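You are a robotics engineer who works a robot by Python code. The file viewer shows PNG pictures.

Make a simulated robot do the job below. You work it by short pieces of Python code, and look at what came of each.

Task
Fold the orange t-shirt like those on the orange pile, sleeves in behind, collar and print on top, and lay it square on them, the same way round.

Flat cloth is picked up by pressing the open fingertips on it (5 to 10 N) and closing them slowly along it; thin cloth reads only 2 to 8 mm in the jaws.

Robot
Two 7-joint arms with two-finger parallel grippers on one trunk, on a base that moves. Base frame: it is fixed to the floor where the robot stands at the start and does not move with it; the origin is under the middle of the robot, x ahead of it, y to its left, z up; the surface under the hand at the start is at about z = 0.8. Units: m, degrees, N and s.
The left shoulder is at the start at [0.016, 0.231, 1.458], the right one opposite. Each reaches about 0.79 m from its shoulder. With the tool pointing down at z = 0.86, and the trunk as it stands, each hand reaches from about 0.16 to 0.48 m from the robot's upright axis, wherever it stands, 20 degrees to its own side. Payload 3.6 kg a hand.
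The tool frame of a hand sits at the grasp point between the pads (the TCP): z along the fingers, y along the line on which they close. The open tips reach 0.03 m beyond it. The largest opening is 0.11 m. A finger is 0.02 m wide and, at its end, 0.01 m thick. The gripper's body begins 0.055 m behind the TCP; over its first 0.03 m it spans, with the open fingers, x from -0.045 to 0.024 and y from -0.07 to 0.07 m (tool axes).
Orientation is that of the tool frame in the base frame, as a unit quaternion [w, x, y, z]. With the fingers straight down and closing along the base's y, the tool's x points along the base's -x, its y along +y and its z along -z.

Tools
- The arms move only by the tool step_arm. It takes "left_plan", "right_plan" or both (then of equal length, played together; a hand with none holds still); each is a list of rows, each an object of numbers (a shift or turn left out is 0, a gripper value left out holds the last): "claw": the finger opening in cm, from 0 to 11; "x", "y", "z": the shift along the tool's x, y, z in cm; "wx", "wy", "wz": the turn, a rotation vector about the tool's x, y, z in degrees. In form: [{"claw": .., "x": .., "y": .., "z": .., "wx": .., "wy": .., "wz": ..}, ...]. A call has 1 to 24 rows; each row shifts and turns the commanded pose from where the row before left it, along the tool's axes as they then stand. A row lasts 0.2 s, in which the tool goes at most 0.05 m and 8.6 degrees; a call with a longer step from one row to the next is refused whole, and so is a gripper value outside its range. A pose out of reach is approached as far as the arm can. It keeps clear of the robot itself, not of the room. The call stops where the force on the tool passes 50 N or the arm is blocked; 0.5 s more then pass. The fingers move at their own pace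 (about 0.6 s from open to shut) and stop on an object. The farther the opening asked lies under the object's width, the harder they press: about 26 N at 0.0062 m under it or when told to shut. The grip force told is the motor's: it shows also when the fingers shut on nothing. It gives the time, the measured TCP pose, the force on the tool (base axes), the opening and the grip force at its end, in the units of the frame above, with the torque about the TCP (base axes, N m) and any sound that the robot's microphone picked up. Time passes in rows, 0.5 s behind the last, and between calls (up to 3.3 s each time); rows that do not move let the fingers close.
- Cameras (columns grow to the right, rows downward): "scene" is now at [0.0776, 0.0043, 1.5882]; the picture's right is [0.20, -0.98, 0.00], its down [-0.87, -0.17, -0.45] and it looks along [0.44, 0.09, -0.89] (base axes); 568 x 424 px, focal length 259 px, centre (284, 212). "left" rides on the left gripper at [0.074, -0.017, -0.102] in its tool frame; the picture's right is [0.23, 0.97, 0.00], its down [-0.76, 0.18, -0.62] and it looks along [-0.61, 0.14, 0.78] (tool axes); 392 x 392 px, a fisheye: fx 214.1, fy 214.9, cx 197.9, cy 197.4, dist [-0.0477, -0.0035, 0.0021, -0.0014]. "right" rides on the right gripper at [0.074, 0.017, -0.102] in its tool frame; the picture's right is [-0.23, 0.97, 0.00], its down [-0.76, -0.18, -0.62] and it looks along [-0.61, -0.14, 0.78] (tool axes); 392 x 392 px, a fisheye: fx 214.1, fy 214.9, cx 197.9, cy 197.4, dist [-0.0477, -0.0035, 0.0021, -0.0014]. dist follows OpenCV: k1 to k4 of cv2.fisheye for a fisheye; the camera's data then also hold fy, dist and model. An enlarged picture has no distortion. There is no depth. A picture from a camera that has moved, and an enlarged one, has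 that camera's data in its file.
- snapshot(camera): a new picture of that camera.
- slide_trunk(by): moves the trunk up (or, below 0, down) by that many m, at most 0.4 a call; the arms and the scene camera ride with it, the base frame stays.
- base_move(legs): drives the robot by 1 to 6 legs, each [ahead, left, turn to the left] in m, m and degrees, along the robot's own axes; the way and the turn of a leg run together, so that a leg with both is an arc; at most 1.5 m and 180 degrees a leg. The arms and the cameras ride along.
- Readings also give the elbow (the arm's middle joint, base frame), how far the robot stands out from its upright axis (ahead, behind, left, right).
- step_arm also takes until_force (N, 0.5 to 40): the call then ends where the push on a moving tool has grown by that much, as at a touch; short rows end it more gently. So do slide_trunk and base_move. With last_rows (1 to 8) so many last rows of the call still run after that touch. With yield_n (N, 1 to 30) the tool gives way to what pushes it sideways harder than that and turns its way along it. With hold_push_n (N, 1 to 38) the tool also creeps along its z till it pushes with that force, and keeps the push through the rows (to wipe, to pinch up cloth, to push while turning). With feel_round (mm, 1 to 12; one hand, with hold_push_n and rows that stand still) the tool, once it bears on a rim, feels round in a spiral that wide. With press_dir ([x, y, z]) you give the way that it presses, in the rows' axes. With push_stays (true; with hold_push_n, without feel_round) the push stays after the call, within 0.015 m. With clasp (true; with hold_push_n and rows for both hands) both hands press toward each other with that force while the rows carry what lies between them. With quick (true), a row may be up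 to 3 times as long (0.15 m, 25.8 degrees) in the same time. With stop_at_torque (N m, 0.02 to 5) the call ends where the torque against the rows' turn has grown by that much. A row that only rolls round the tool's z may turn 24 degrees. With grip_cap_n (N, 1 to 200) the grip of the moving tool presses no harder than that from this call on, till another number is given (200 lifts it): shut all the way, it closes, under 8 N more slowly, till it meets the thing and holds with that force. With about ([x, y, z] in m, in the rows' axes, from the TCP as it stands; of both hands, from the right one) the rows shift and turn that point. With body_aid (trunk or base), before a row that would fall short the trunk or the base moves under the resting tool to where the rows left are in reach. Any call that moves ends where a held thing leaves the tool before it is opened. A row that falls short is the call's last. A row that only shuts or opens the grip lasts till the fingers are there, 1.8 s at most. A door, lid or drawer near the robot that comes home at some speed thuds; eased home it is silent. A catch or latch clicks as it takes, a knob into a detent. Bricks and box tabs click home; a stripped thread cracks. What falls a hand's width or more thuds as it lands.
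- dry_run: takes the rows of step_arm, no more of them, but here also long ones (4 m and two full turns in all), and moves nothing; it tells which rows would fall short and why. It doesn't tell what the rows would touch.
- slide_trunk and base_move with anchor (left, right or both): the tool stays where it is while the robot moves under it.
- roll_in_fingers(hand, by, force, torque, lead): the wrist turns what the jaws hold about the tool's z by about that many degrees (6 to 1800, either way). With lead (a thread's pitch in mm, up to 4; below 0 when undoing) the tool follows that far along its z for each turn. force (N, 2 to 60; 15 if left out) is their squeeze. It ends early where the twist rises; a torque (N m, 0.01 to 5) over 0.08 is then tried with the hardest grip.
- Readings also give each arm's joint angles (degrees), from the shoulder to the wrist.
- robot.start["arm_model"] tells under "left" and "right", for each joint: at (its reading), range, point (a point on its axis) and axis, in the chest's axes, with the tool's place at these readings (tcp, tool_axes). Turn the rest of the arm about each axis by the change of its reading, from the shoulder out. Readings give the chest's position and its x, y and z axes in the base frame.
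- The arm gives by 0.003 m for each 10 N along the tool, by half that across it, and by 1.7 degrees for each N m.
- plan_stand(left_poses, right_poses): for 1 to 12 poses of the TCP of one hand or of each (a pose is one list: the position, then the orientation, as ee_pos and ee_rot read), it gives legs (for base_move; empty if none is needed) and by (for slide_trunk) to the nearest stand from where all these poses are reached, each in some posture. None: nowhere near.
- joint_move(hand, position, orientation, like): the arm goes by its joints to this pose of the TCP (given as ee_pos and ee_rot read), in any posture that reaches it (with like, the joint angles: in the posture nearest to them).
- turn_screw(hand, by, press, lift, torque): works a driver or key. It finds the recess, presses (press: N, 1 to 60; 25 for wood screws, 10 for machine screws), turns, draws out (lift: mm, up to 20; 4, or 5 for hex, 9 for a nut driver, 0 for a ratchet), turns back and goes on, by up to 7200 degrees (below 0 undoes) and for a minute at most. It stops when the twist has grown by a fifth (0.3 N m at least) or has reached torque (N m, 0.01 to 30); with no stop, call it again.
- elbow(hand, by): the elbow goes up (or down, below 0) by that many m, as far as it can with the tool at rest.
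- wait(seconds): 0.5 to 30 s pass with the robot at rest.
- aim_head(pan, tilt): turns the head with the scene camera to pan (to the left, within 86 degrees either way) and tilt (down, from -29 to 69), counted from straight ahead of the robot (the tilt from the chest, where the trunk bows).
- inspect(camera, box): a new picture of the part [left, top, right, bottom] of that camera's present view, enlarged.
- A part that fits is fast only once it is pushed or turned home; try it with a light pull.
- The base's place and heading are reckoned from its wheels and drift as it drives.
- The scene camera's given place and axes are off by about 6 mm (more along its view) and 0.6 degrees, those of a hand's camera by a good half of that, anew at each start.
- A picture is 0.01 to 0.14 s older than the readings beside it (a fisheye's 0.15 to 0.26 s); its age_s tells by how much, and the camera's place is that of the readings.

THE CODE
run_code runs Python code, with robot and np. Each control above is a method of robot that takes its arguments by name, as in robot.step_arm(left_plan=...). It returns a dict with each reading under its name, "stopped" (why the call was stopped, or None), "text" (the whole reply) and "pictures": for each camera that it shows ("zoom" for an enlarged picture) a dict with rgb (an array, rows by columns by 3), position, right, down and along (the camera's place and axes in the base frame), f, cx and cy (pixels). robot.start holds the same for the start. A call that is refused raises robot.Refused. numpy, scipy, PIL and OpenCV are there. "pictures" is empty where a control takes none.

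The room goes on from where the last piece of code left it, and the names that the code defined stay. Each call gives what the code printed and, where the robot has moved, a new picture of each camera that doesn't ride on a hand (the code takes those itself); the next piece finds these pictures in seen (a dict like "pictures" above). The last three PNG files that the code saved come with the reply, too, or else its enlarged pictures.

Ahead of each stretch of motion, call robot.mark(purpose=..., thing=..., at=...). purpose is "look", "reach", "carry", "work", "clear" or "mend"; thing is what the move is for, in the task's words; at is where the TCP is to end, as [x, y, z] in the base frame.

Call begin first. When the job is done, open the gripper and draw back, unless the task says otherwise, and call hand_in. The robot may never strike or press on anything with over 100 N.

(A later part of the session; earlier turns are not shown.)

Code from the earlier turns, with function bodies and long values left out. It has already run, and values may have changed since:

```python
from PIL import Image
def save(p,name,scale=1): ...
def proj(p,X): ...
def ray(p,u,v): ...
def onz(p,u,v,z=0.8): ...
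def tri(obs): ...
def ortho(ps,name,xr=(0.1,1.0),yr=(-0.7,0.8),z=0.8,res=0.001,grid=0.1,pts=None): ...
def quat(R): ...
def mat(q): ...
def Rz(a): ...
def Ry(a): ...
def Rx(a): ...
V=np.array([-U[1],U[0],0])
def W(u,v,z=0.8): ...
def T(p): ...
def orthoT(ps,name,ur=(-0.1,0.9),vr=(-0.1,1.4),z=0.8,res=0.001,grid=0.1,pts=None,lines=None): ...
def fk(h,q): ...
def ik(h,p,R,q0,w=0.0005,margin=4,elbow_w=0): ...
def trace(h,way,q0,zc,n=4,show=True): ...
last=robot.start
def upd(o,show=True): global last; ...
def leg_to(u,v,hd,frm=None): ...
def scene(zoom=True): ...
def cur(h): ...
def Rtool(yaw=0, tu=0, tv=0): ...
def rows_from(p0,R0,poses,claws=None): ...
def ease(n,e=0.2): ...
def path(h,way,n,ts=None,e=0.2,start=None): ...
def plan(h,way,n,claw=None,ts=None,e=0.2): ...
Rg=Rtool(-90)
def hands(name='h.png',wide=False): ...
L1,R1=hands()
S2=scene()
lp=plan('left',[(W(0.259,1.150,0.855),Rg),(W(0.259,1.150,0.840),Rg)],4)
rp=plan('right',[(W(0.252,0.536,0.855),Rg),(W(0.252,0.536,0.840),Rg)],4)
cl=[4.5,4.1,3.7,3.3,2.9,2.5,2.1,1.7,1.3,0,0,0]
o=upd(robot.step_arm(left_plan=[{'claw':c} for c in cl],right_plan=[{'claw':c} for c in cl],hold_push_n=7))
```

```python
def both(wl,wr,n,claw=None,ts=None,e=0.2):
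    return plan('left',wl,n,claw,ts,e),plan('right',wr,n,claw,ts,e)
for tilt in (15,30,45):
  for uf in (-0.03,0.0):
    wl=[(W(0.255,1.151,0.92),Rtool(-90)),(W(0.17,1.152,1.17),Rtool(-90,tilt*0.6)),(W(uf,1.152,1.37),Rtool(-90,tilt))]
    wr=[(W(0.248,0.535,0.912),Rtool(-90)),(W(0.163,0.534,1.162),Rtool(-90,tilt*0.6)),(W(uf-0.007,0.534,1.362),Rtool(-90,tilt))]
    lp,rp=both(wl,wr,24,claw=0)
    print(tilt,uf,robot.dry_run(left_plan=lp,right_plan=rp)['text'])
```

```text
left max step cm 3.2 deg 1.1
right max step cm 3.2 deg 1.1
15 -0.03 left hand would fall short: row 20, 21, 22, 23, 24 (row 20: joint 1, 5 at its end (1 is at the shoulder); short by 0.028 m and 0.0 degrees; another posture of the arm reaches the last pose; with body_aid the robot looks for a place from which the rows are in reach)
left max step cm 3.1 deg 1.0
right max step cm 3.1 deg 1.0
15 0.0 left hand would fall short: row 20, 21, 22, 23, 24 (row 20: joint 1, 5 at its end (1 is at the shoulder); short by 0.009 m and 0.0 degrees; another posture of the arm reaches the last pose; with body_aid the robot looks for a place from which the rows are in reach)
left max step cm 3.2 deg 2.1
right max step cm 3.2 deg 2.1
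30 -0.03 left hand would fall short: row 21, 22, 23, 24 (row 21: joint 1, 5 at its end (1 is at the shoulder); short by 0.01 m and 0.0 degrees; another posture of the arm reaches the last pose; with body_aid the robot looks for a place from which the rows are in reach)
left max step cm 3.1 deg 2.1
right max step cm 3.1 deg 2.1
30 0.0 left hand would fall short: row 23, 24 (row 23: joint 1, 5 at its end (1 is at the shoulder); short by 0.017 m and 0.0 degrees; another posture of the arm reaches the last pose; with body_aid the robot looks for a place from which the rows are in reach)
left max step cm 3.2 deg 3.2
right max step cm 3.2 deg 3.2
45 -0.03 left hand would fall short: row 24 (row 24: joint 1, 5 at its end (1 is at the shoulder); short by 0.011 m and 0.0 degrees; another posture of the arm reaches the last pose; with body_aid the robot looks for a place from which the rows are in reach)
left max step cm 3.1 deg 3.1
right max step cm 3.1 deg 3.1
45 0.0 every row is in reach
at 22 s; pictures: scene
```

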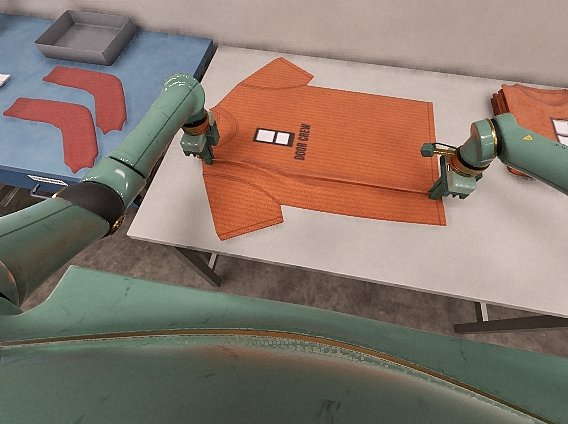

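```python
tilt=20;uf=-0.025
wl=[(W(0.255,1.151,0.91),Rtool(-90)),(W(0.16,1.152,1.08),Rtool(-90,tilt*0.5)),(W(uf,1.152,1.20),Rtool(-90,tilt))]
wr=[(W(0.248,0.535,0.902),Rtool(-90)),(W(0.153,0.534,1.072),Rtool(-90,tilt*0.5)),(W(uf-0.007,0.534,1.192),Rtool(-90,tilt))]
lp,rp=both(wl,wr,24,claw=0)
t=robot.dry_run(left_plan=lp,right_plan=rp)['text'];print(t)
if 'every row' in t:
    robot.mark(purpose='work',thing='orange t-shirt, lift by the fold line',at=wl[-1][0].tolist())
    o=upd(robot.step_arm(left_plan=lp,right_plan=rp))
    hands(wide=True)
```

```text
left max step cm 2.6 deg 1.2
right max step cm 2.6 deg 1.2
left hand would fall short: row 20, 21, 22, 23, 24 (row 20: joint 4 at its end (1 is at the shoulder); short by 0.025 m and 1.0 degrees; the last pose is in reach with the trunk moved by -0.1 m; with body_aid the robot looks for a place from which the rows are in reach)
right hand would fall short: row 19, 20, 21, 22, 23, 24 (row 19: joint 4 at its end (1 is at the shoulder); short by 0.01 m and 1.0 degrees; the last pose is in reach with the trunk moved by -0.1 m; with body_aid the robot looks for a place from which the rows are in reach)
at 22 s; pictures: scene
```

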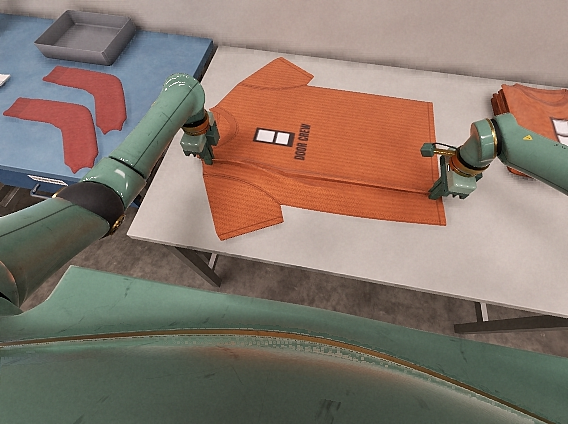

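```python
for tilt,uf,zf in ((0,-0.02,1.21),(0,-0.02,1.25),(10,-0.02,1.25),(0,0.0,1.21),(10,0.0,1.23),(20,0.0,1.28)):
    wl=[(W(0.255,1.151,0.91),Rtool(-90)),(W(0.17,1.152,1.09),Rtool(-90,tilt*0.5)),(W(uf,1.152,zf),Rtool(-90,tilt))]
    wr=[(W(0.248,0.535,0.902),Rtool(-90)),(W(0.163,0.534,1.082),Rtool(-90,tilt*0.5)),(W(uf-0.007,0.534,zf-0.008),Rtool(-90,tilt))]
    lp,rp=both(wl,wr,24,claw=0)
    print(tilt,uf,zf,robot.dry_run(left_plan=lp,right_plan=rp)['text'])
```

```text
left max step cm 2.6 deg 0.1
right max step cm 2.6 deg 0.1
0 -0.02 1.21 every row is in reach
left max step cm 2.7 deg 0.1
right max step cm 2.7 deg 0.1
0 -0.02 1.25 left hand would fall short: row 22, 23, 24 (row 22: joint 1, 5 at its end (1 is at the shoulder); short by 0.017 m and 0.0 degrees; another posture of the arm reaches the last pose; with body_aid the robot looks for a place from which the rows are in reach)
left max step cm 2.7 deg 0.6
right max step cm 2.7 deg 0.6
10 -0.02 1.25 left hand would fall short: row 23, 24 (row 23: joint 1, 5 at its end (1 is at the shoulder); short by 0.008 m and 0.0 degrees; another posture of the arm reaches the last pose; with body_aid the robot looks for a place from which the rows are in reach)
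left max step cm 2.5 deg 0.1
right max step cm 2.5 deg 0.1
0 0.0 1.21 every row is in reach
left max step cm 2.6 deg 0.6
right max step cm 2.6 deg 0.6
10 0.0 1.23 every row is in reach
left max step cm 2.7 deg 1.3
right max step cm 2.7 deg 1.3
20 0.0 1.28 every row is in reach
at 22 s; pictures: scene
```

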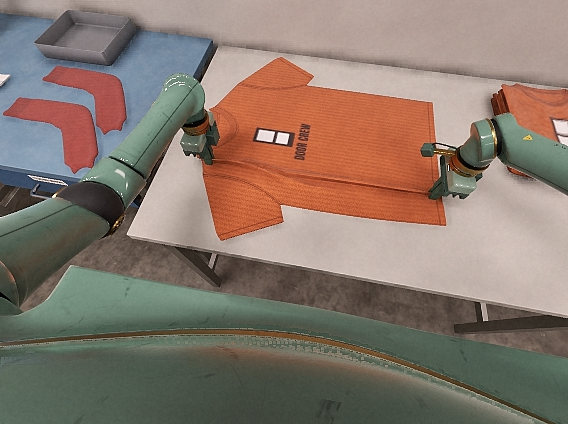

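```python
uf=-0.012;zf=1.19
wl=[(W(0.255,1.151,0.91),Rg),(W(0.17,1.152,1.07),Rg),(W(uf,1.152,zf),Rg)]
wr=[(W(0.248,0.535,0.902),Rg),(W(0.163,0.534,1.062),Rg),(W(uf-0.007,0.534,zf-0.008),Rg)]
lp,rp=both(wl,wr,24,claw=0)
t=robot.dry_run(left_plan=lp,right_plan=rp)['text'];print(t)
if 'every row' in t:
    robot.mark(purpose='work',thing='orange t-shirt, lift by the fold line',at=wl[-1][0].tolist())
    o=upd(robot.step_arm(left_plan=lp,right_plan=rp))
    hands(wide=True)
```

```text
left max step cm 2.5 deg 0.1
right max step cm 2.5 deg 0.1
every row is in reach
left T [-0.01   1.154  1.188] F [0.0, -1.1, -0.4] open 0.0047 grip 5.0 q [ 128.   80.  -93.  142.  163. -128.   21.] elb [-0.151  1.397  1.303]
right T [-0.017  0.535  1.179] F [0.4, 1.5, -0.9] open 0.0043 grip 26.1 q [ 104.   85.  -69.  144. -116.  135.  -77.] elb [-0.164  0.303  1.278]
stopped: None | base T [-0.272  0.85 ] hd 0.3 chest z 1.2604 out [0.32, 0.32, 0.61, 0.62] t 27.6
TEXT ["left joints allow a turn about the tool's z of: [190.0, -160.0]", "right joints allow a turn about the tool's z of: [250.0, -90.0]"]
at 28 s; pictures: scene, h.png
```

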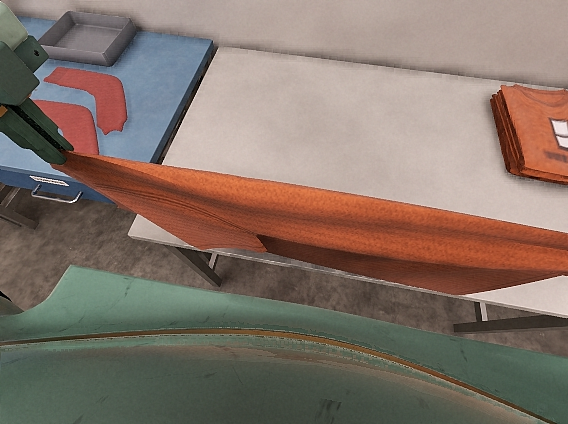

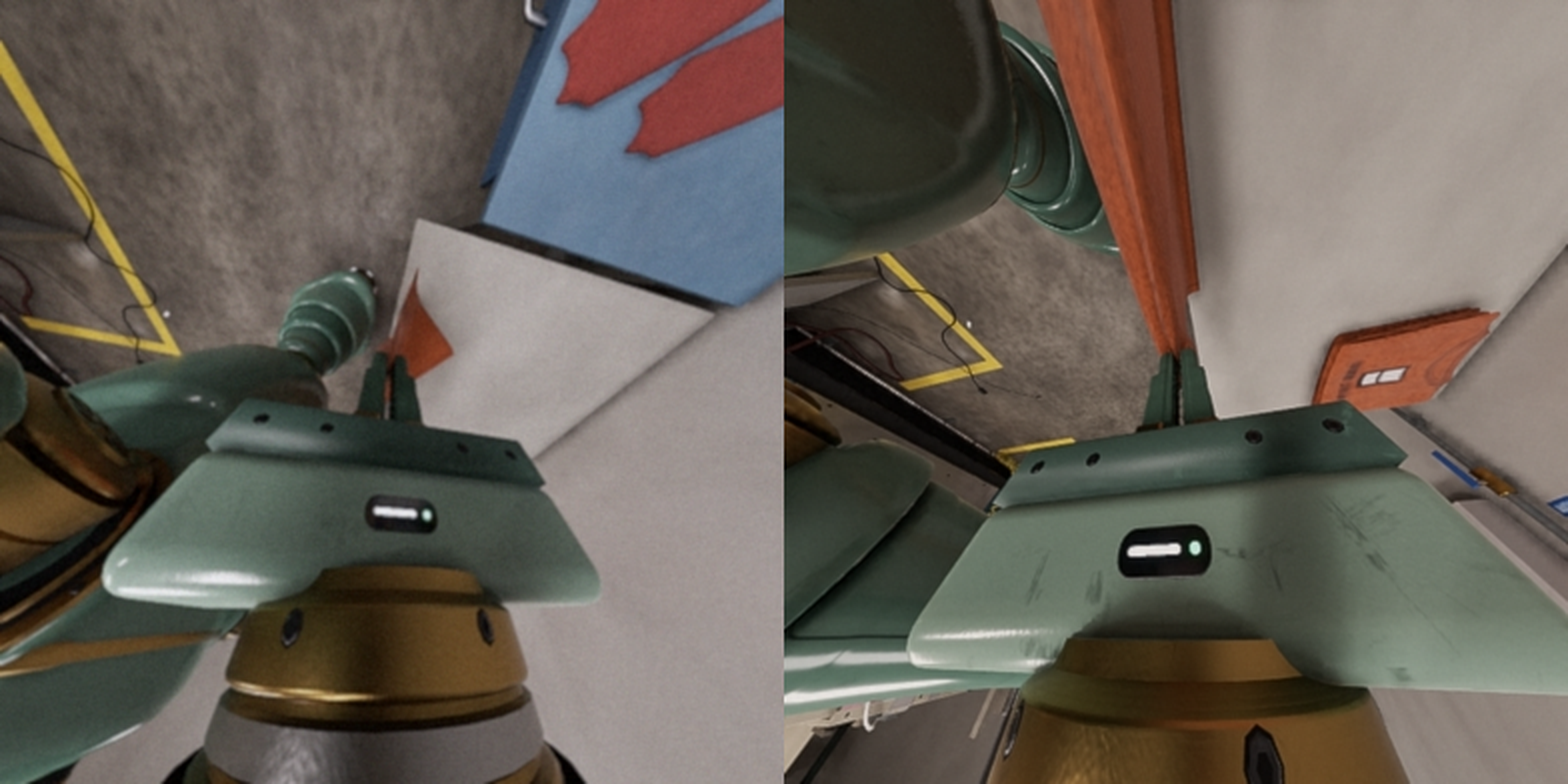

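```python
Lw,Rw=hands(wide=True)
def onv(p,x,y,v):
    d=ray(p,x,y); o_=np.asarray(p['position']); t=(v-T(o_)[1])/(d@V); return T(o_+t*d)
for px in [(150,5),(140,140),(160,140),(185,135),(191,140)]: pass
print('left view silhouettes');
for px in [(163,192),(168,181),(178,167),(185,157),(188,143)]: print(onv(Lw,*px,0.85))
print('right view')
for px in [(100,5),(110,40),(113,85),(130,40),(143,75),(160,125)]: print(onv(Rw,*px,0.85))
robot.mark(purpose='work',thing='orange t-shirt, lift by the fold line',at=W(-0.01,1.153,1.36).tolist())
o=upd(robot.slide_trunk(by=0.17))
print(o['chest axes'],T(o['chest position']))
Lw2,Rw2=hands(wide=True)
```

```text
left view silhouettes
[-0.152  0.85   0.829]
[-0.154  0.85   0.693]
[-0.125  0.85   0.405]
[-0.09   0.85   0.044]
[-0.12   0.85  -0.936]
right view
[-0.158  0.85   0.865]
[-0.203  0.85   0.784]
[-0.38   0.85   0.561]
[-0.155  0.85   0.754]
[-0.218  0.85   0.539]
[-1.45   0.85  -3.439]
left T [-0.01   1.155  1.358] F [-0.2, -1.3, -0.7] open 0.0047 grip 4.1 q [ 103.   77.  -75.  138.  162. -133.   24.] elb [-0.153  1.392  1.46 ]
right T [-0.018  0.535  1.349] F [0.4, 1.4, -0.7] open 0.0043 grip 26.3 q [  79.   80.  -50.  140. -124.  142.  -82.] elb [-0.162  0.309  1.433]
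stopped: None | base T [-0.272  0.85 ] hd 0.3 chest z 1.4313 out [0.32, 0.32, 0.6, 0.61] t 31.2
[[0.9792, -0.2024, -0.0164], [0.2024, 0.9793, 0.0], [0.016, -0.0033, 0.9999]] [-0.265  0.853  1.431]
at 32 s; pictures: scene, h.png
```

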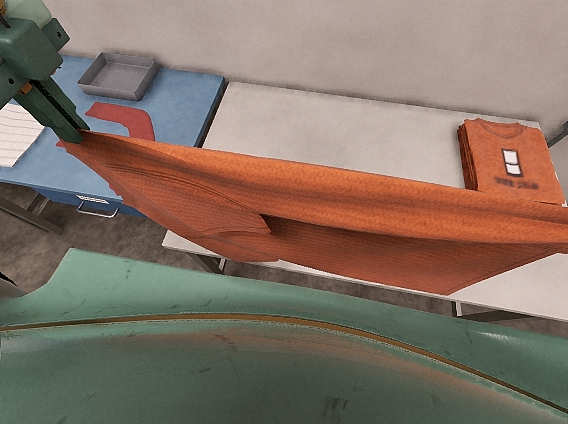

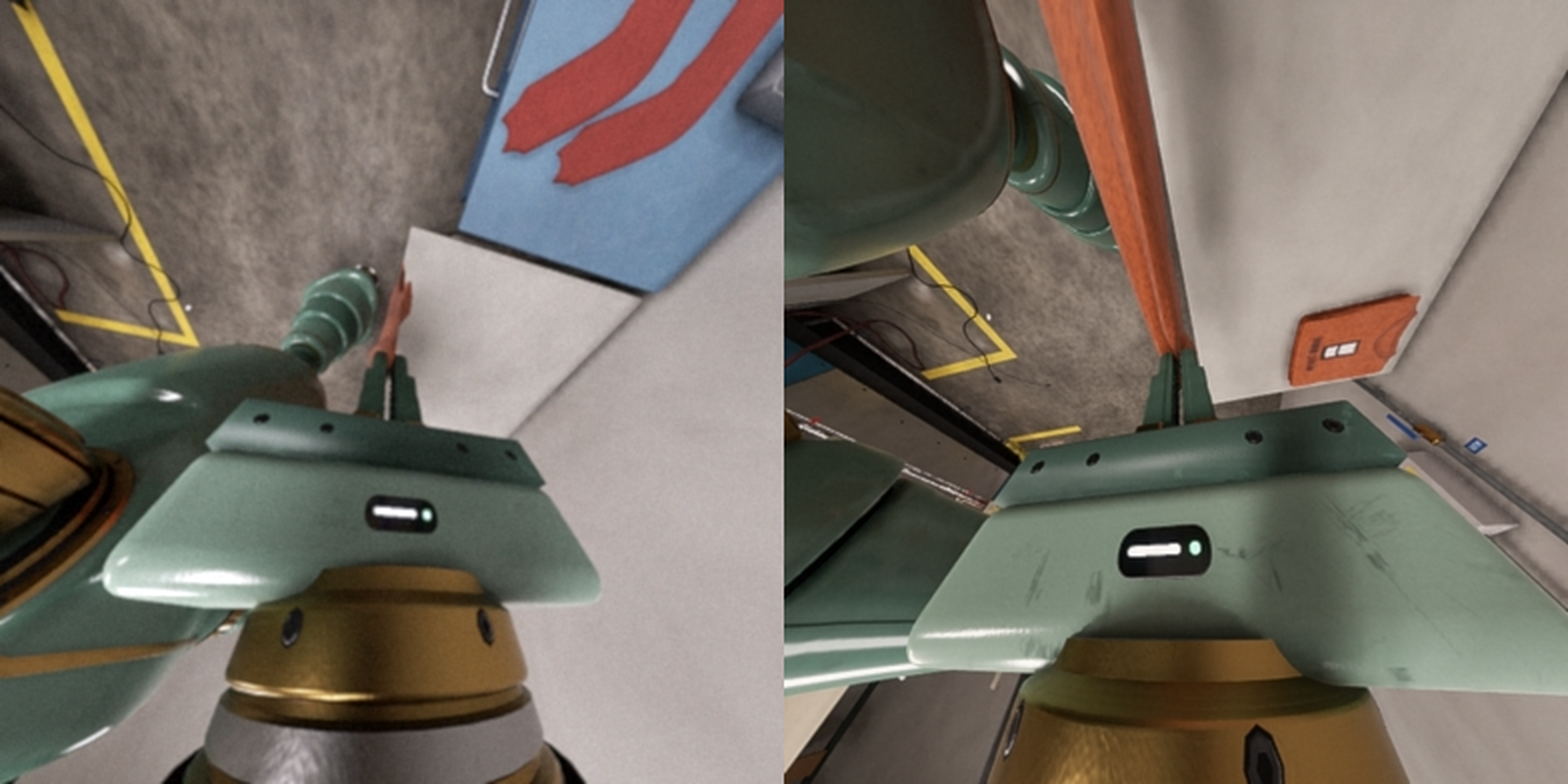

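```python
ZL,ZR=0.837,0.829   # TCP heights at touch, upright
def tipw(h,u,v,hh,yaw=-90,tu=0,tv=0):
    R=Rtool(yaw,tu,tv); z0=(ZL if h=='left' else ZR)-0.03
    return (W(u,v,z0+hh)-0.03*R[:,2],R)
for tu in (-8,-12):
    wl=[tipw('left',-0.038,1.154,0.505,tu=tu),tipw('left',-0.042,1.154,0.468,tu=tu)]
    wr=[tipw('right',-0.045,0.535,0.505,tu=tu),tipw('right',-0.049,0.535,0.468,tu=tu)]
    lp,rp=both(wl,wr,6,claw=0)
    print(robot.dry_run(left_plan=lp,right_plan=rp)['text'])
z=robot.inspect(camera='left',box=[160,90,260,190])['pictures']['zoom']; save(z,'a.png',2)
z=robot.inspect(camera='scene',box=[30,100,330,300])['pictures']['zoom']; save(z,'b.png',2)
```

```text
left max step cm 1.7 deg 2.8
right max step cm 1.8 deg 2.8
every row is in reach
left max step cm 2.1 deg 3.6
right max step cm 2.1 deg 3.6
every row is in reach
at 32 s; pictures: scene, a.png, b.png
```

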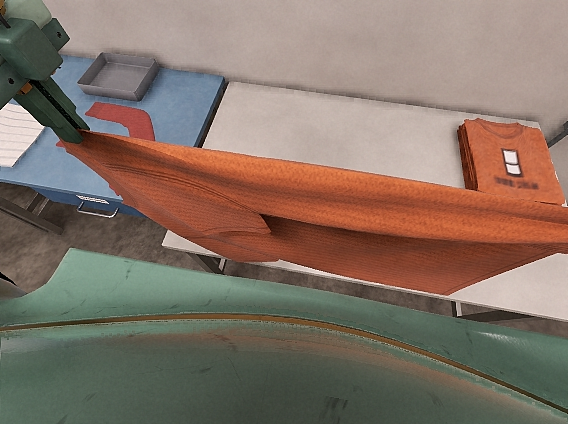

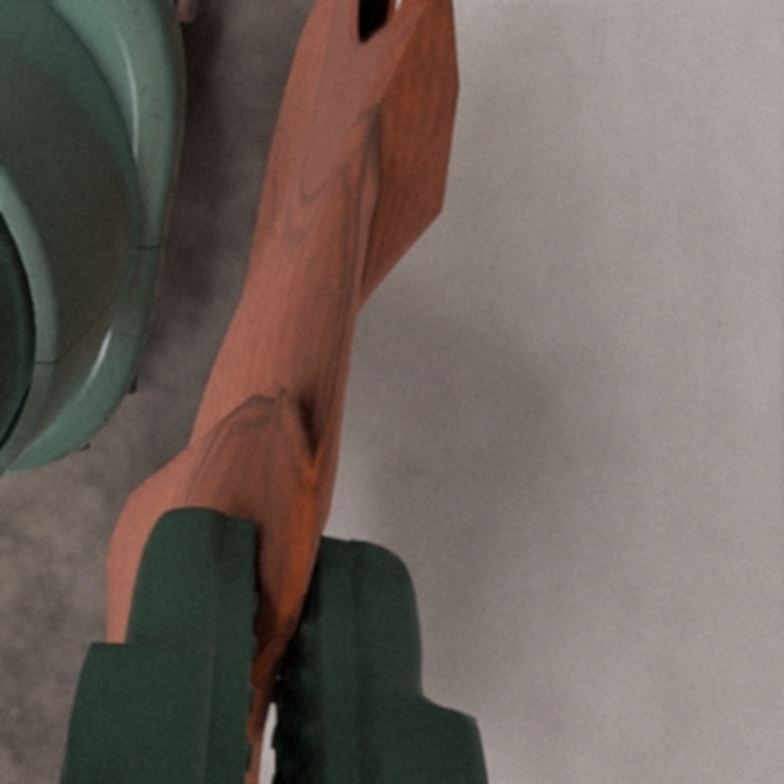

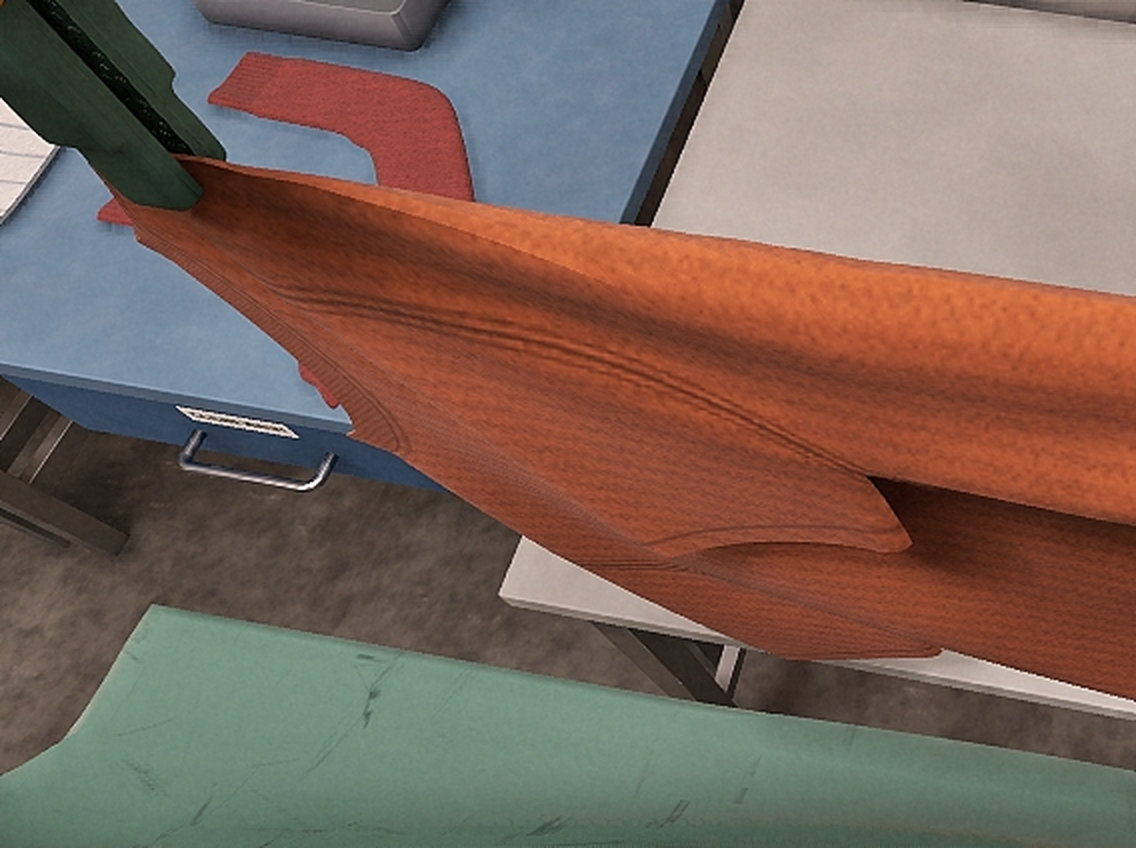

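```python
tu=-8
wl=[tipw('left',-0.038,1.154,0.508,tu=tu),tipw('left',-0.042,1.154,0.468,tu=tu)]
wr=[tipw('right',-0.045,0.535,0.508,tu=tu),tipw('right',-0.049,0.535,0.468,tu=tu)]
lp,rp=both(wl,wr,8,claw=0)
robot.mark(purpose='work',thing='orange t-shirt, lay it face down with the first side folded in',at=wl[-1][0].tolist())
o=upd(robot.step_arm(left_plan=lp,right_plan=rp))
z=robot.inspect(camera='left',box=[160,90,260,190])['pictures']['zoom']; save(z,'a.png',2)
z=robot.inspect(camera='scene',box=[30,100,330,300])['pictures']['zoom']; save(z,'b.png',2)
```

```text
left max step cm 1.4 deg 2.2
right max step cm 1.5 deg 2.2
left T [-0.038  1.153  1.305] F [-0.3, -0.7, -0.5] open 0.0047 grip 4.3 q [ 120.   79. -105.  142.  153. -121.   15.] elb [-0.168  1.396  1.466]
right T [-0.045  0.535  1.298] F [0.6, 1.2, -0.7] open 0.0043 grip 26.2 q [  69.   84.  -53.  144. -120.  133.  -77.] elb [-0.182  0.304  1.425]
stopped: None | base T [-0.272  0.85 ] hd 0.3 chest z 1.4304 out [0.32, 0.32, 0.61, 0.62] t 34.1
TEXT ["left joints allow a turn about the tool's z of: [190.0, -170.0]", "right joints allow a turn about the tool's z of: [270.0, -90.0]"]
at 35 s; pictures: scene, a.png, b.png
```

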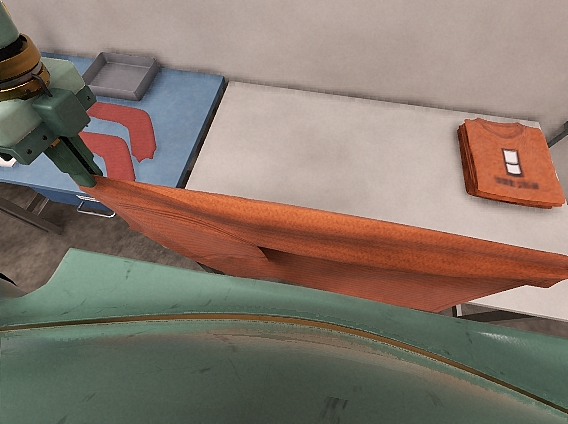

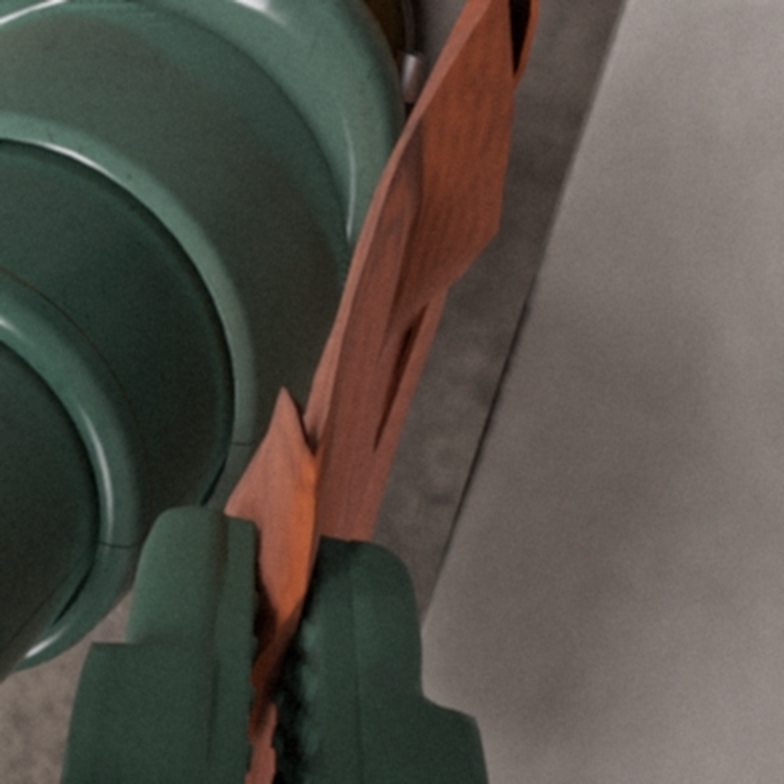

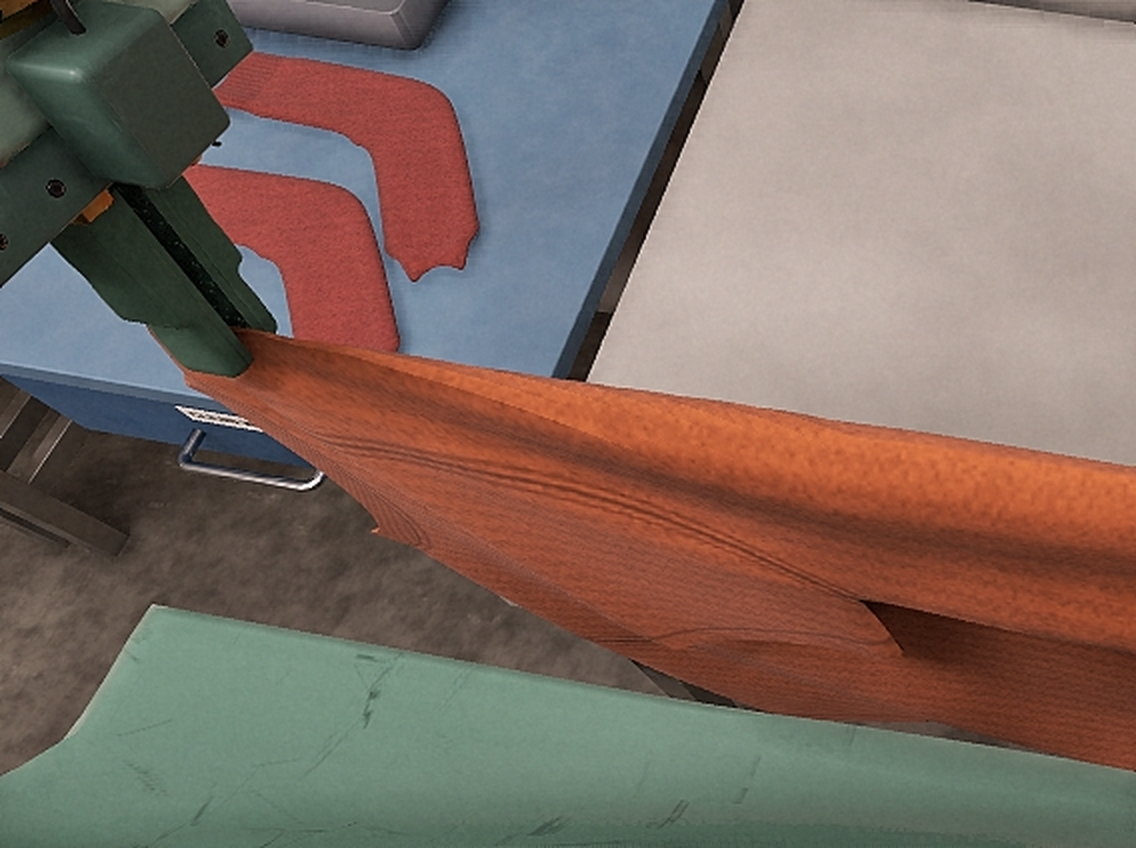

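```python
robot.mark(purpose='work',thing='orange t-shirt, lay it face down with the first side folded in',at=W(0.30,1.154,1.06).tolist())
o=upd(robot.base_move(legs=[[0.10,0,0]]))
vl=T(o['left_ee_pos'])[1]; vr=T(o['right_ee_pos'])[1]
wl=[tipw('left',0.15,vl,0.375,tu=-4),tipw('left',0.31,vl,0.225,tu=0)]
wr=[tipw('right',0.143,vr,0.375,tu=-4),tipw('right',0.303,vr,0.225,tu=0)]
lp,rp=both(wl,wr,18,claw=0)
t=robot.dry_run(left_plan=lp,right_plan=rp)['text'];print(t)
if 'every row' in t and not o['stopped']:
    o=upd(robot.step_arm(left_plan=lp,right_plan=rp))
Lw,Rw=hands(wide=True)
z=robot.inspect(camera='scene',box=[100,80,480,330])['pictures']['zoom']; save(z,'b.png',2)
```

```text
left T [0.064 1.154 1.304] F [0.0, -1.3, -0.6] open 0.0047 grip 4.9 q [ 120.   79. -105.  142.  152. -121.   15.] elb [-0.067  1.396  1.466]
right T [0.057 0.534 1.297] F [0.8, 1.5, -0.8] open 0.0043 grip 26.2 q [  69.   84.  -53.  144. -120.  132.  -77.] elb [-0.081  0.304  1.425]
stopped: None | base T [-0.17  0.85] hd 0.4 chest z 1.4304 out [0.32, 0.3, 0.61, 0.62] t 37.2
left max step cm 2.3 deg 0.7
right max step cm 2.3 deg 0.7
every row is in reach
left T [0.309 1.153 1.062] F [0.1, -1.0, -0.7] open 0.0047 grip 4.2 q [  78.   45. -103.   82.  106.  -79.  -28.] elb [0.087 1.296 1.37 ]
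right T [0.302 0.535 1.054] F [0.3, 0.9, -0.5] open 0.0043 grip 26.4 q [  54.   47.  -68.   83. -142.   97.  -86.] elb [0.052 0.401 1.301]
stopped: None | base T [-0.17  0.85] hd 0.4 chest z 1.4302 out [0.54, 0.3, 0.51, 0.53] t 42.3
TEXT ["left joints allow a turn about the tool's z of: [140.0, -210.0]", "right joints allow a turn about the tool's z of: [270.0, -90.0]"]
at 43 s; pictures: scene, h.png, b.png
```

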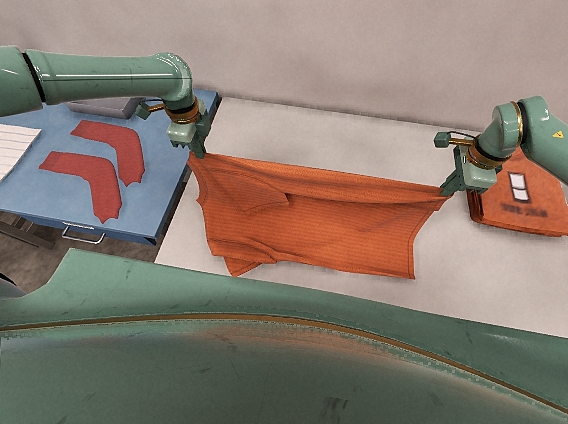

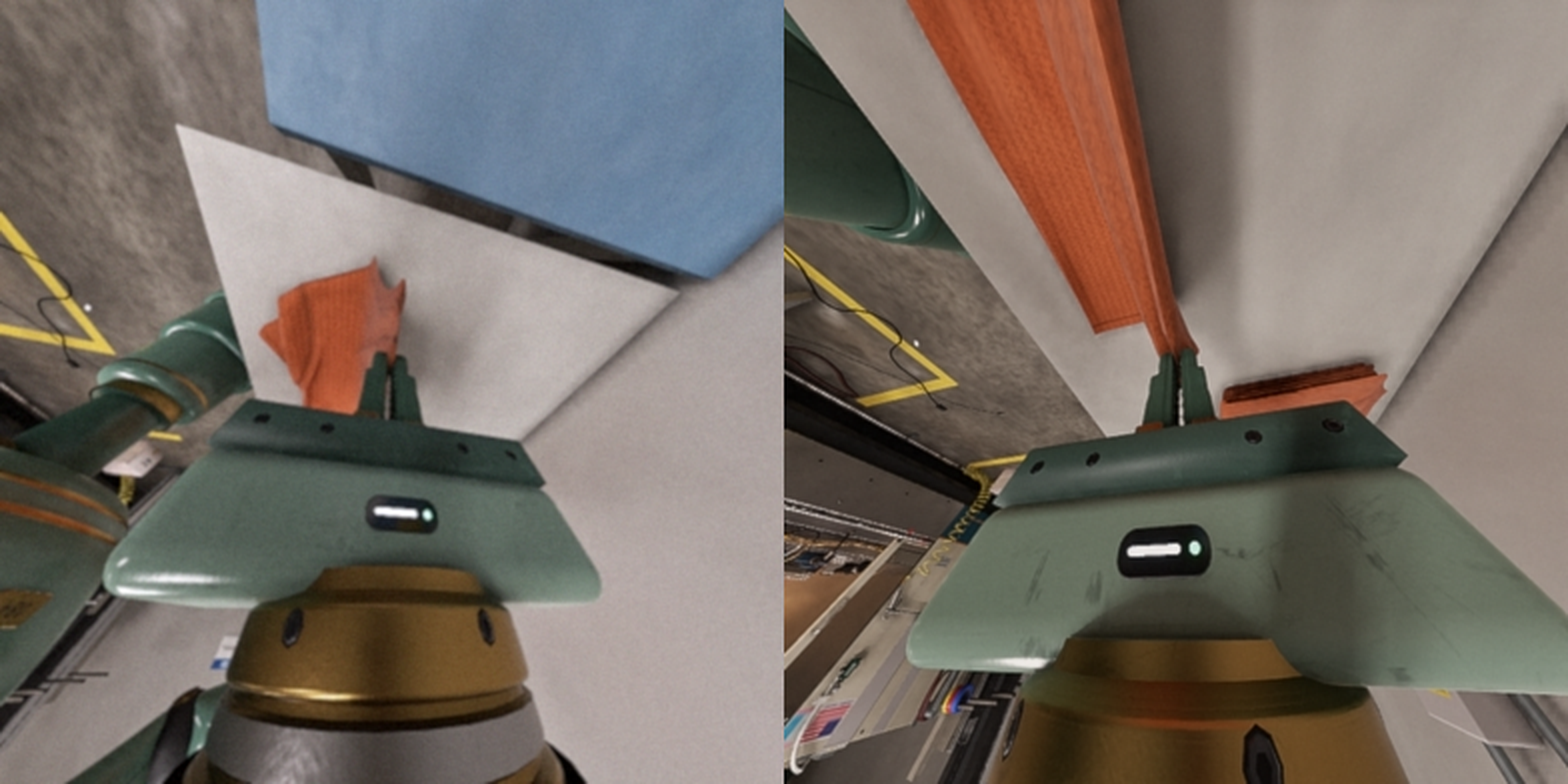

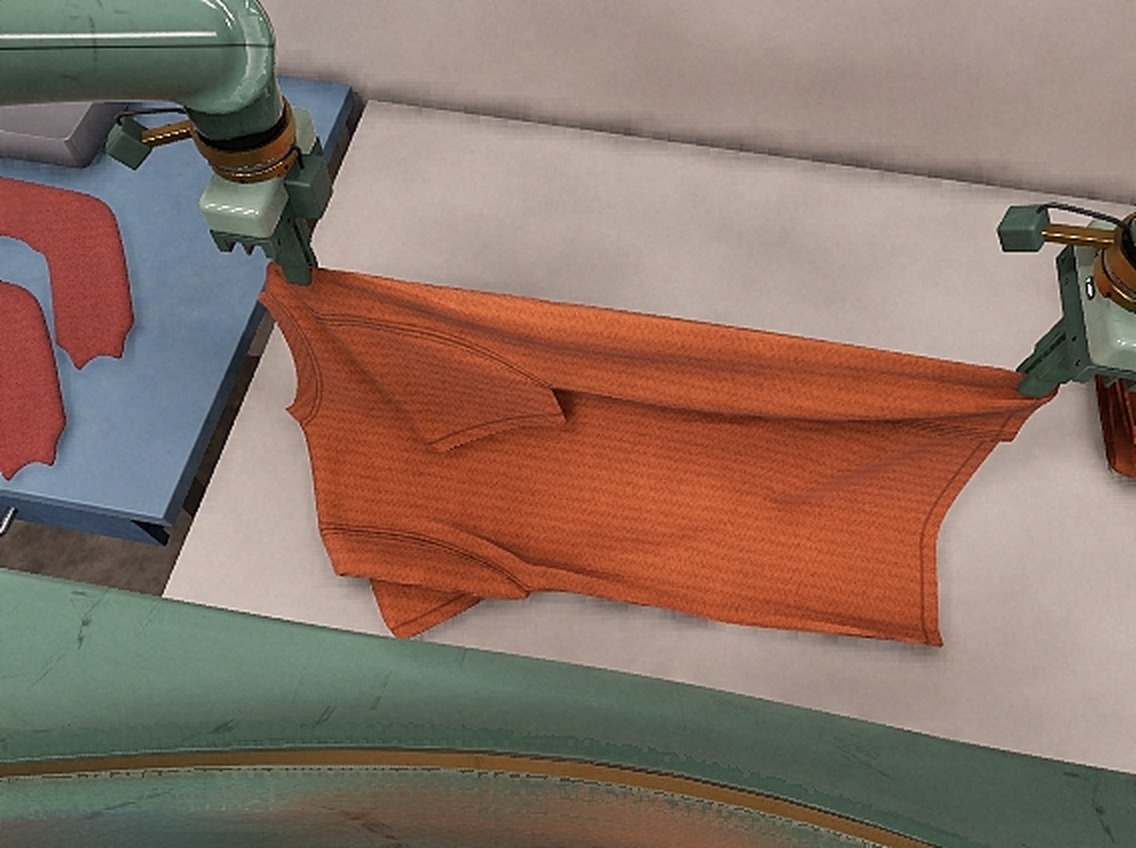

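```python
z=robot.inspect(camera='scene',box=[195,220,295,295])['pictures']['zoom']; save(z,'b.png',2)
z2=robot.inspect(camera='left',box=[60,90,220,250])['pictures']['zoom']; save(z2,'a.png',2)
S3=scene(); orthoT(S3,'o1.png',ur=(-0.1,0.7),vr=(0.3,1.4),z=0.803)
```

```text
at 43 s; pictures: b.png, a.png, o1.png
```

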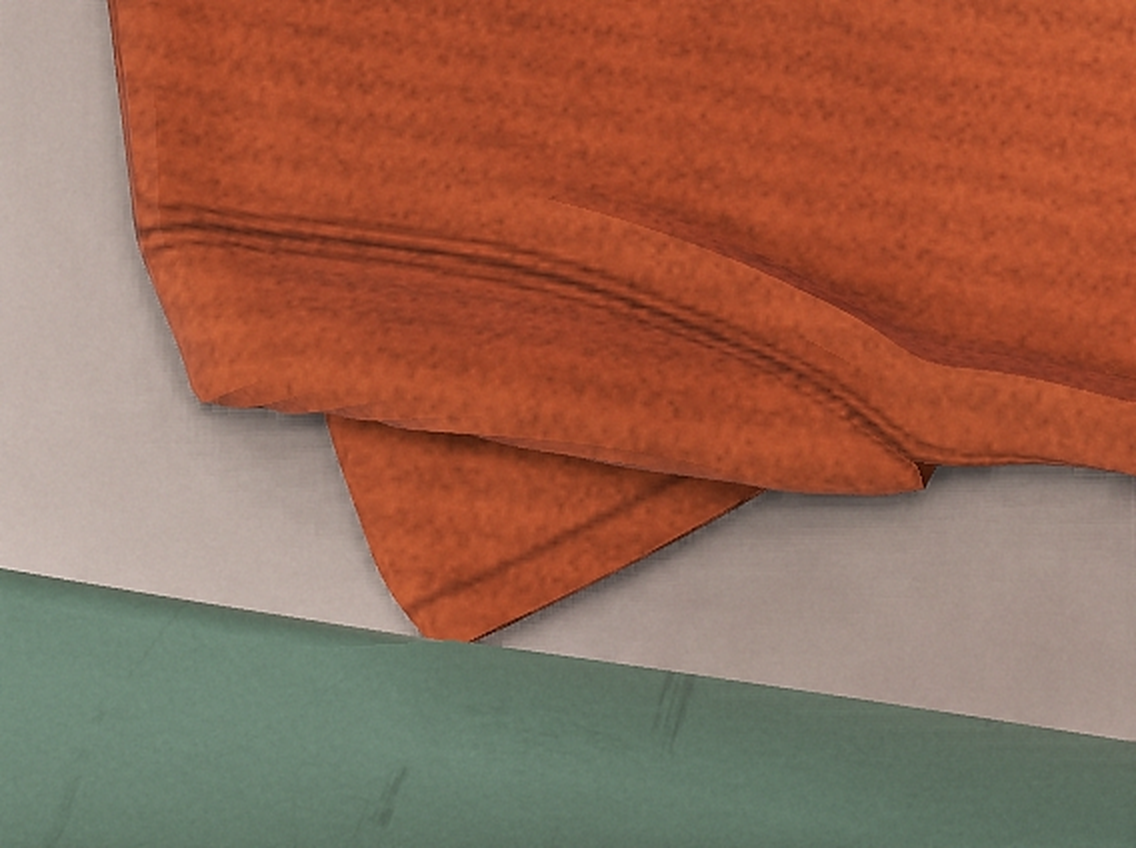

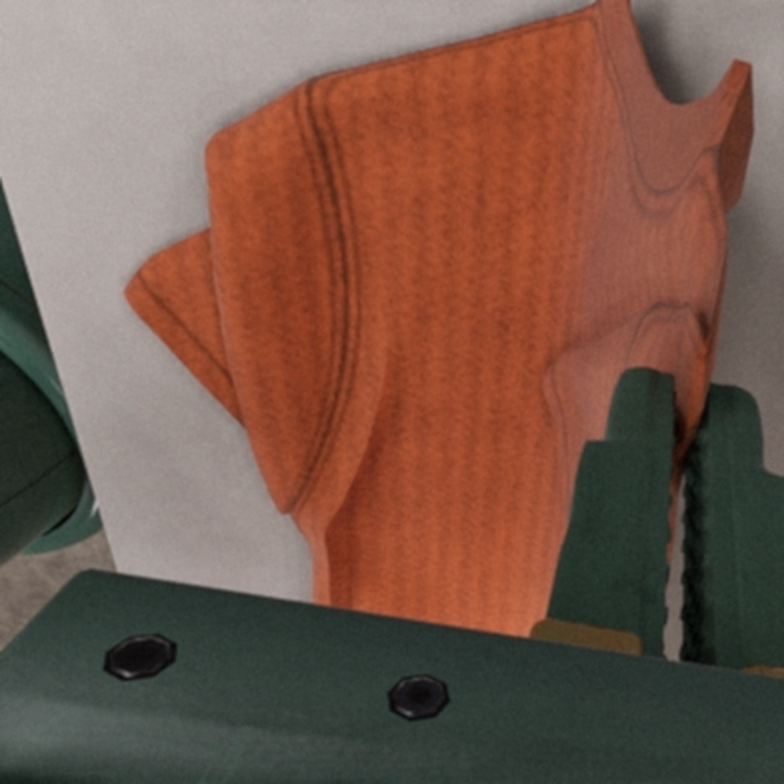

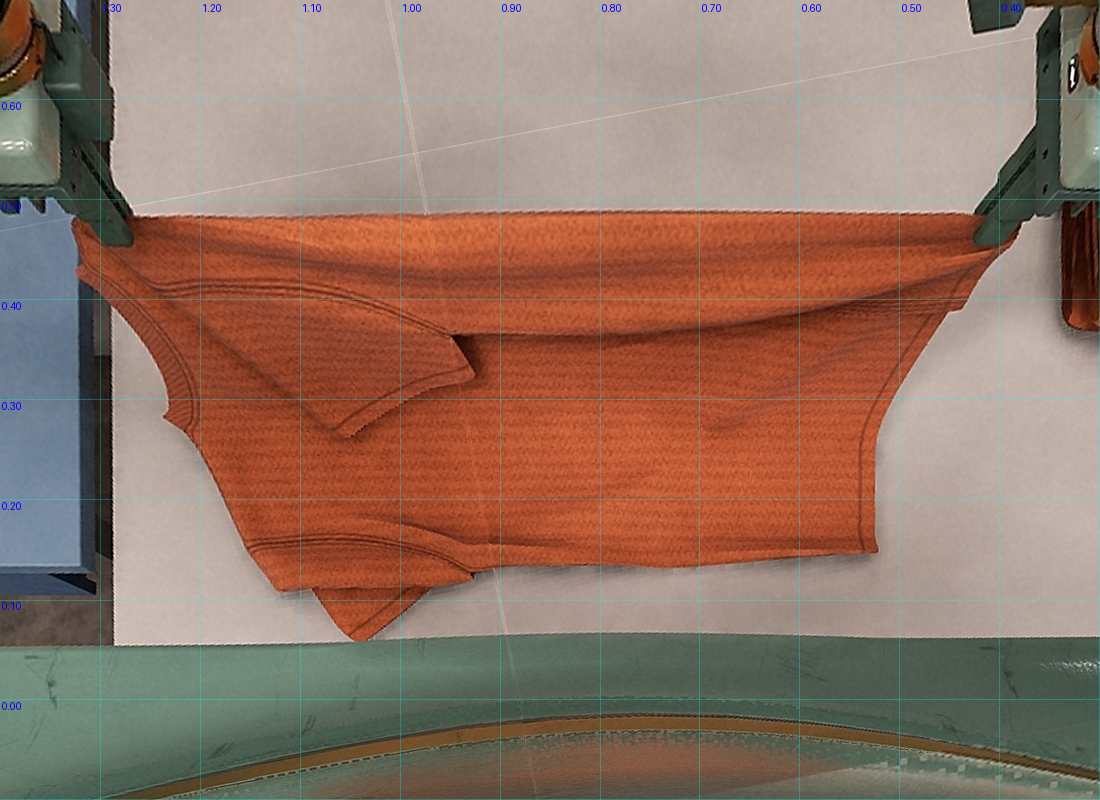

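```python
for px in [(64,262),(66,255),(55,243),(50,240),(62,215),(92,203),(95,195),(113,184),(122,187)]: print(px,onv(Lw,*px,0.85))
print('table edge',T(onz(Lw,100,112,0.803)),T(onz(Lw,126,195,0.803)))
z2=robot.inspect(camera='left',box=[0,150,140,290])['pictures']['zoom']; save(z2,'a.png',2)
```

```text
(64, 262) [0.003 0.85  1.081]
(66, 255) [-0.008  0.85   1.065]
(55, 243) [-0.064  0.85   1.037]
(50, 240) [-0.084  0.85   1.03 ]
(62, 215) [-0.139  0.85   0.942]
(92, 203) [-0.099  0.85   0.866]
(95, 195) [-0.126  0.85   0.816]
(113, 184) [-0.116  0.85   0.709]
(122, 187) [-0.06   0.85   0.721]
table edge [0.01  1.189 0.803] [0.012 0.872 0.803]
at 43 s; pictures: a.png
```

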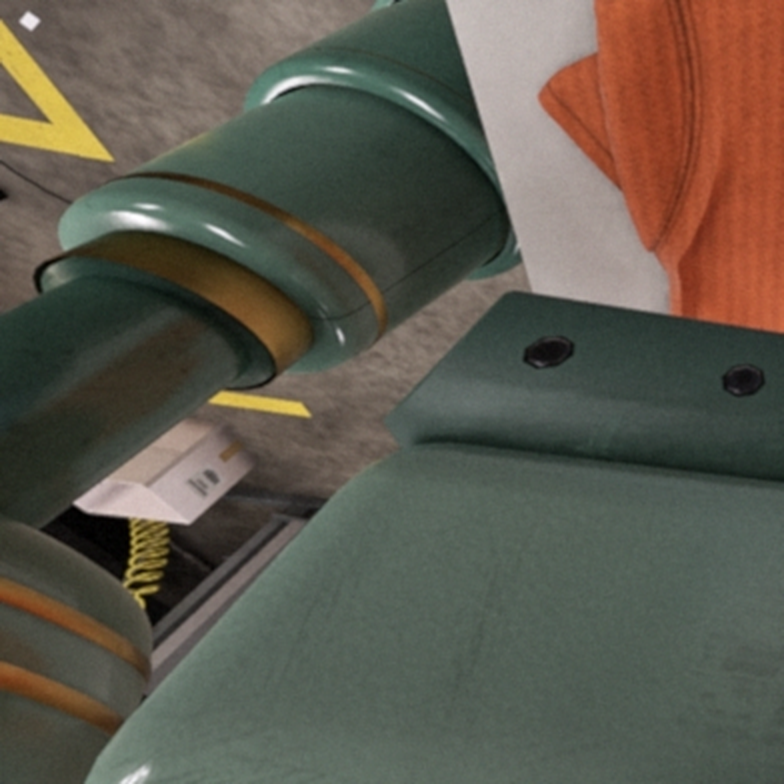

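```python
robot.mark(purpose='work',thing='orange t-shirt, lay it face down with the first side folded in',at=W(0.53,1.154,0.845).tolist())
o=upd(robot.slide_trunk(by=-0.26,anchor='both'))
print(o['chest axes'],T(o['chest position']))
Lw,Rw=hands(wide=True)
for tu,F1 in ((0,0.53),(8,0.53),(15,0.53),(22,0.53)):
    wl=[tipw('left',0.43,vl,0.115,tu=tu*0.3),tipw('left',F1-0.015,vl,0.03,tu=tu*0.9),tipw('left',F1,vl,0.008,tu=tu)]
    wr=[tipw('right',0.43,vr,0.115,tu=tu*0.3),tipw('right',F1-0.015,vr,0.03,tu=tu*0.9),tipw('right',F1,vr,0.008,tu=tu)]
    lp,rp=both(wl,wr,16,claw=0)
    print(tu,robot.dry_run(left_plan=lp,right_plan=rp)['text'])
```

```text
left T [0.309 1.154 1.063] F [0.1, -1.2, -0.4] open 0.0047 grip 3.5 q [ 120.   57. -101.  104.  140. -114.   -6.] elb [0.09  1.342 1.231]
right T [0.302 0.535 1.055] F [0.4, 1.0, -0.6] open 0.0043 grip 26.2 q [  93.   60.  -67.  106. -140.  137.  -96.] elb [0.092 0.356 1.159]
stopped: None | base T [-0.17  0.85] hd 0.4 chest z 1.1707 out [0.54, 0.3, 0.56, 0.57] t 47.1
[[0.9662, -0.1996, -0.1631], [0.2023, 0.9793, 0.0], [0.1597, -0.033, 0.9866]] [-0.11   0.853  1.171]
left max step cm 2.3 deg 0.0
right max step cm 2.4 deg 0.1
0 left hand would fall short: row 13, 14, 15, 16 (row 13: the arm is stretched; short by 0.008 m and 0.0 degrees; the last pose is in reach with the trunk moved by -0.2 m; with body_aid the robot looks for a place from which the rows are in reach)
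right hand would fall short: row 13, 14, 15, 16 (row 13: the arm is stretched; short by 0.008 m and 0.0 degrees; the last pose is in reach with the trunk moved by -0.2 m; with body_aid the robot looks for a place from which the rows are in reach)
left max step cm 2.3 deg 0.9
right max step cm 2.3 deg 0.9
8 left hand would fall short: row 16 (row 16: the arm is stretched; short by 0.008 m and 0.0 degrees; the last pose is in reach with the trunk moved by -0.1 m; with body_aid the robot looks for a place from which the rows are in reach)
right hand would fall short: row 15, 16 (row 15: the arm is stretched; short by 0.004 m and 0.0 degrees; the last pose is in reach with the trunk moved by -0.1 m; with body_aid the robot looks for a place from which the rows are in reach)
left max step cm 2.3 deg 1.7
right max step cm 2.3 deg 1.8
15 every row is in reach
left max step cm 2.3 deg 2.6
right max step cm 2.3 deg 2.6
22 every row is in reach
at 48 s; pictures: scene, h.png
```

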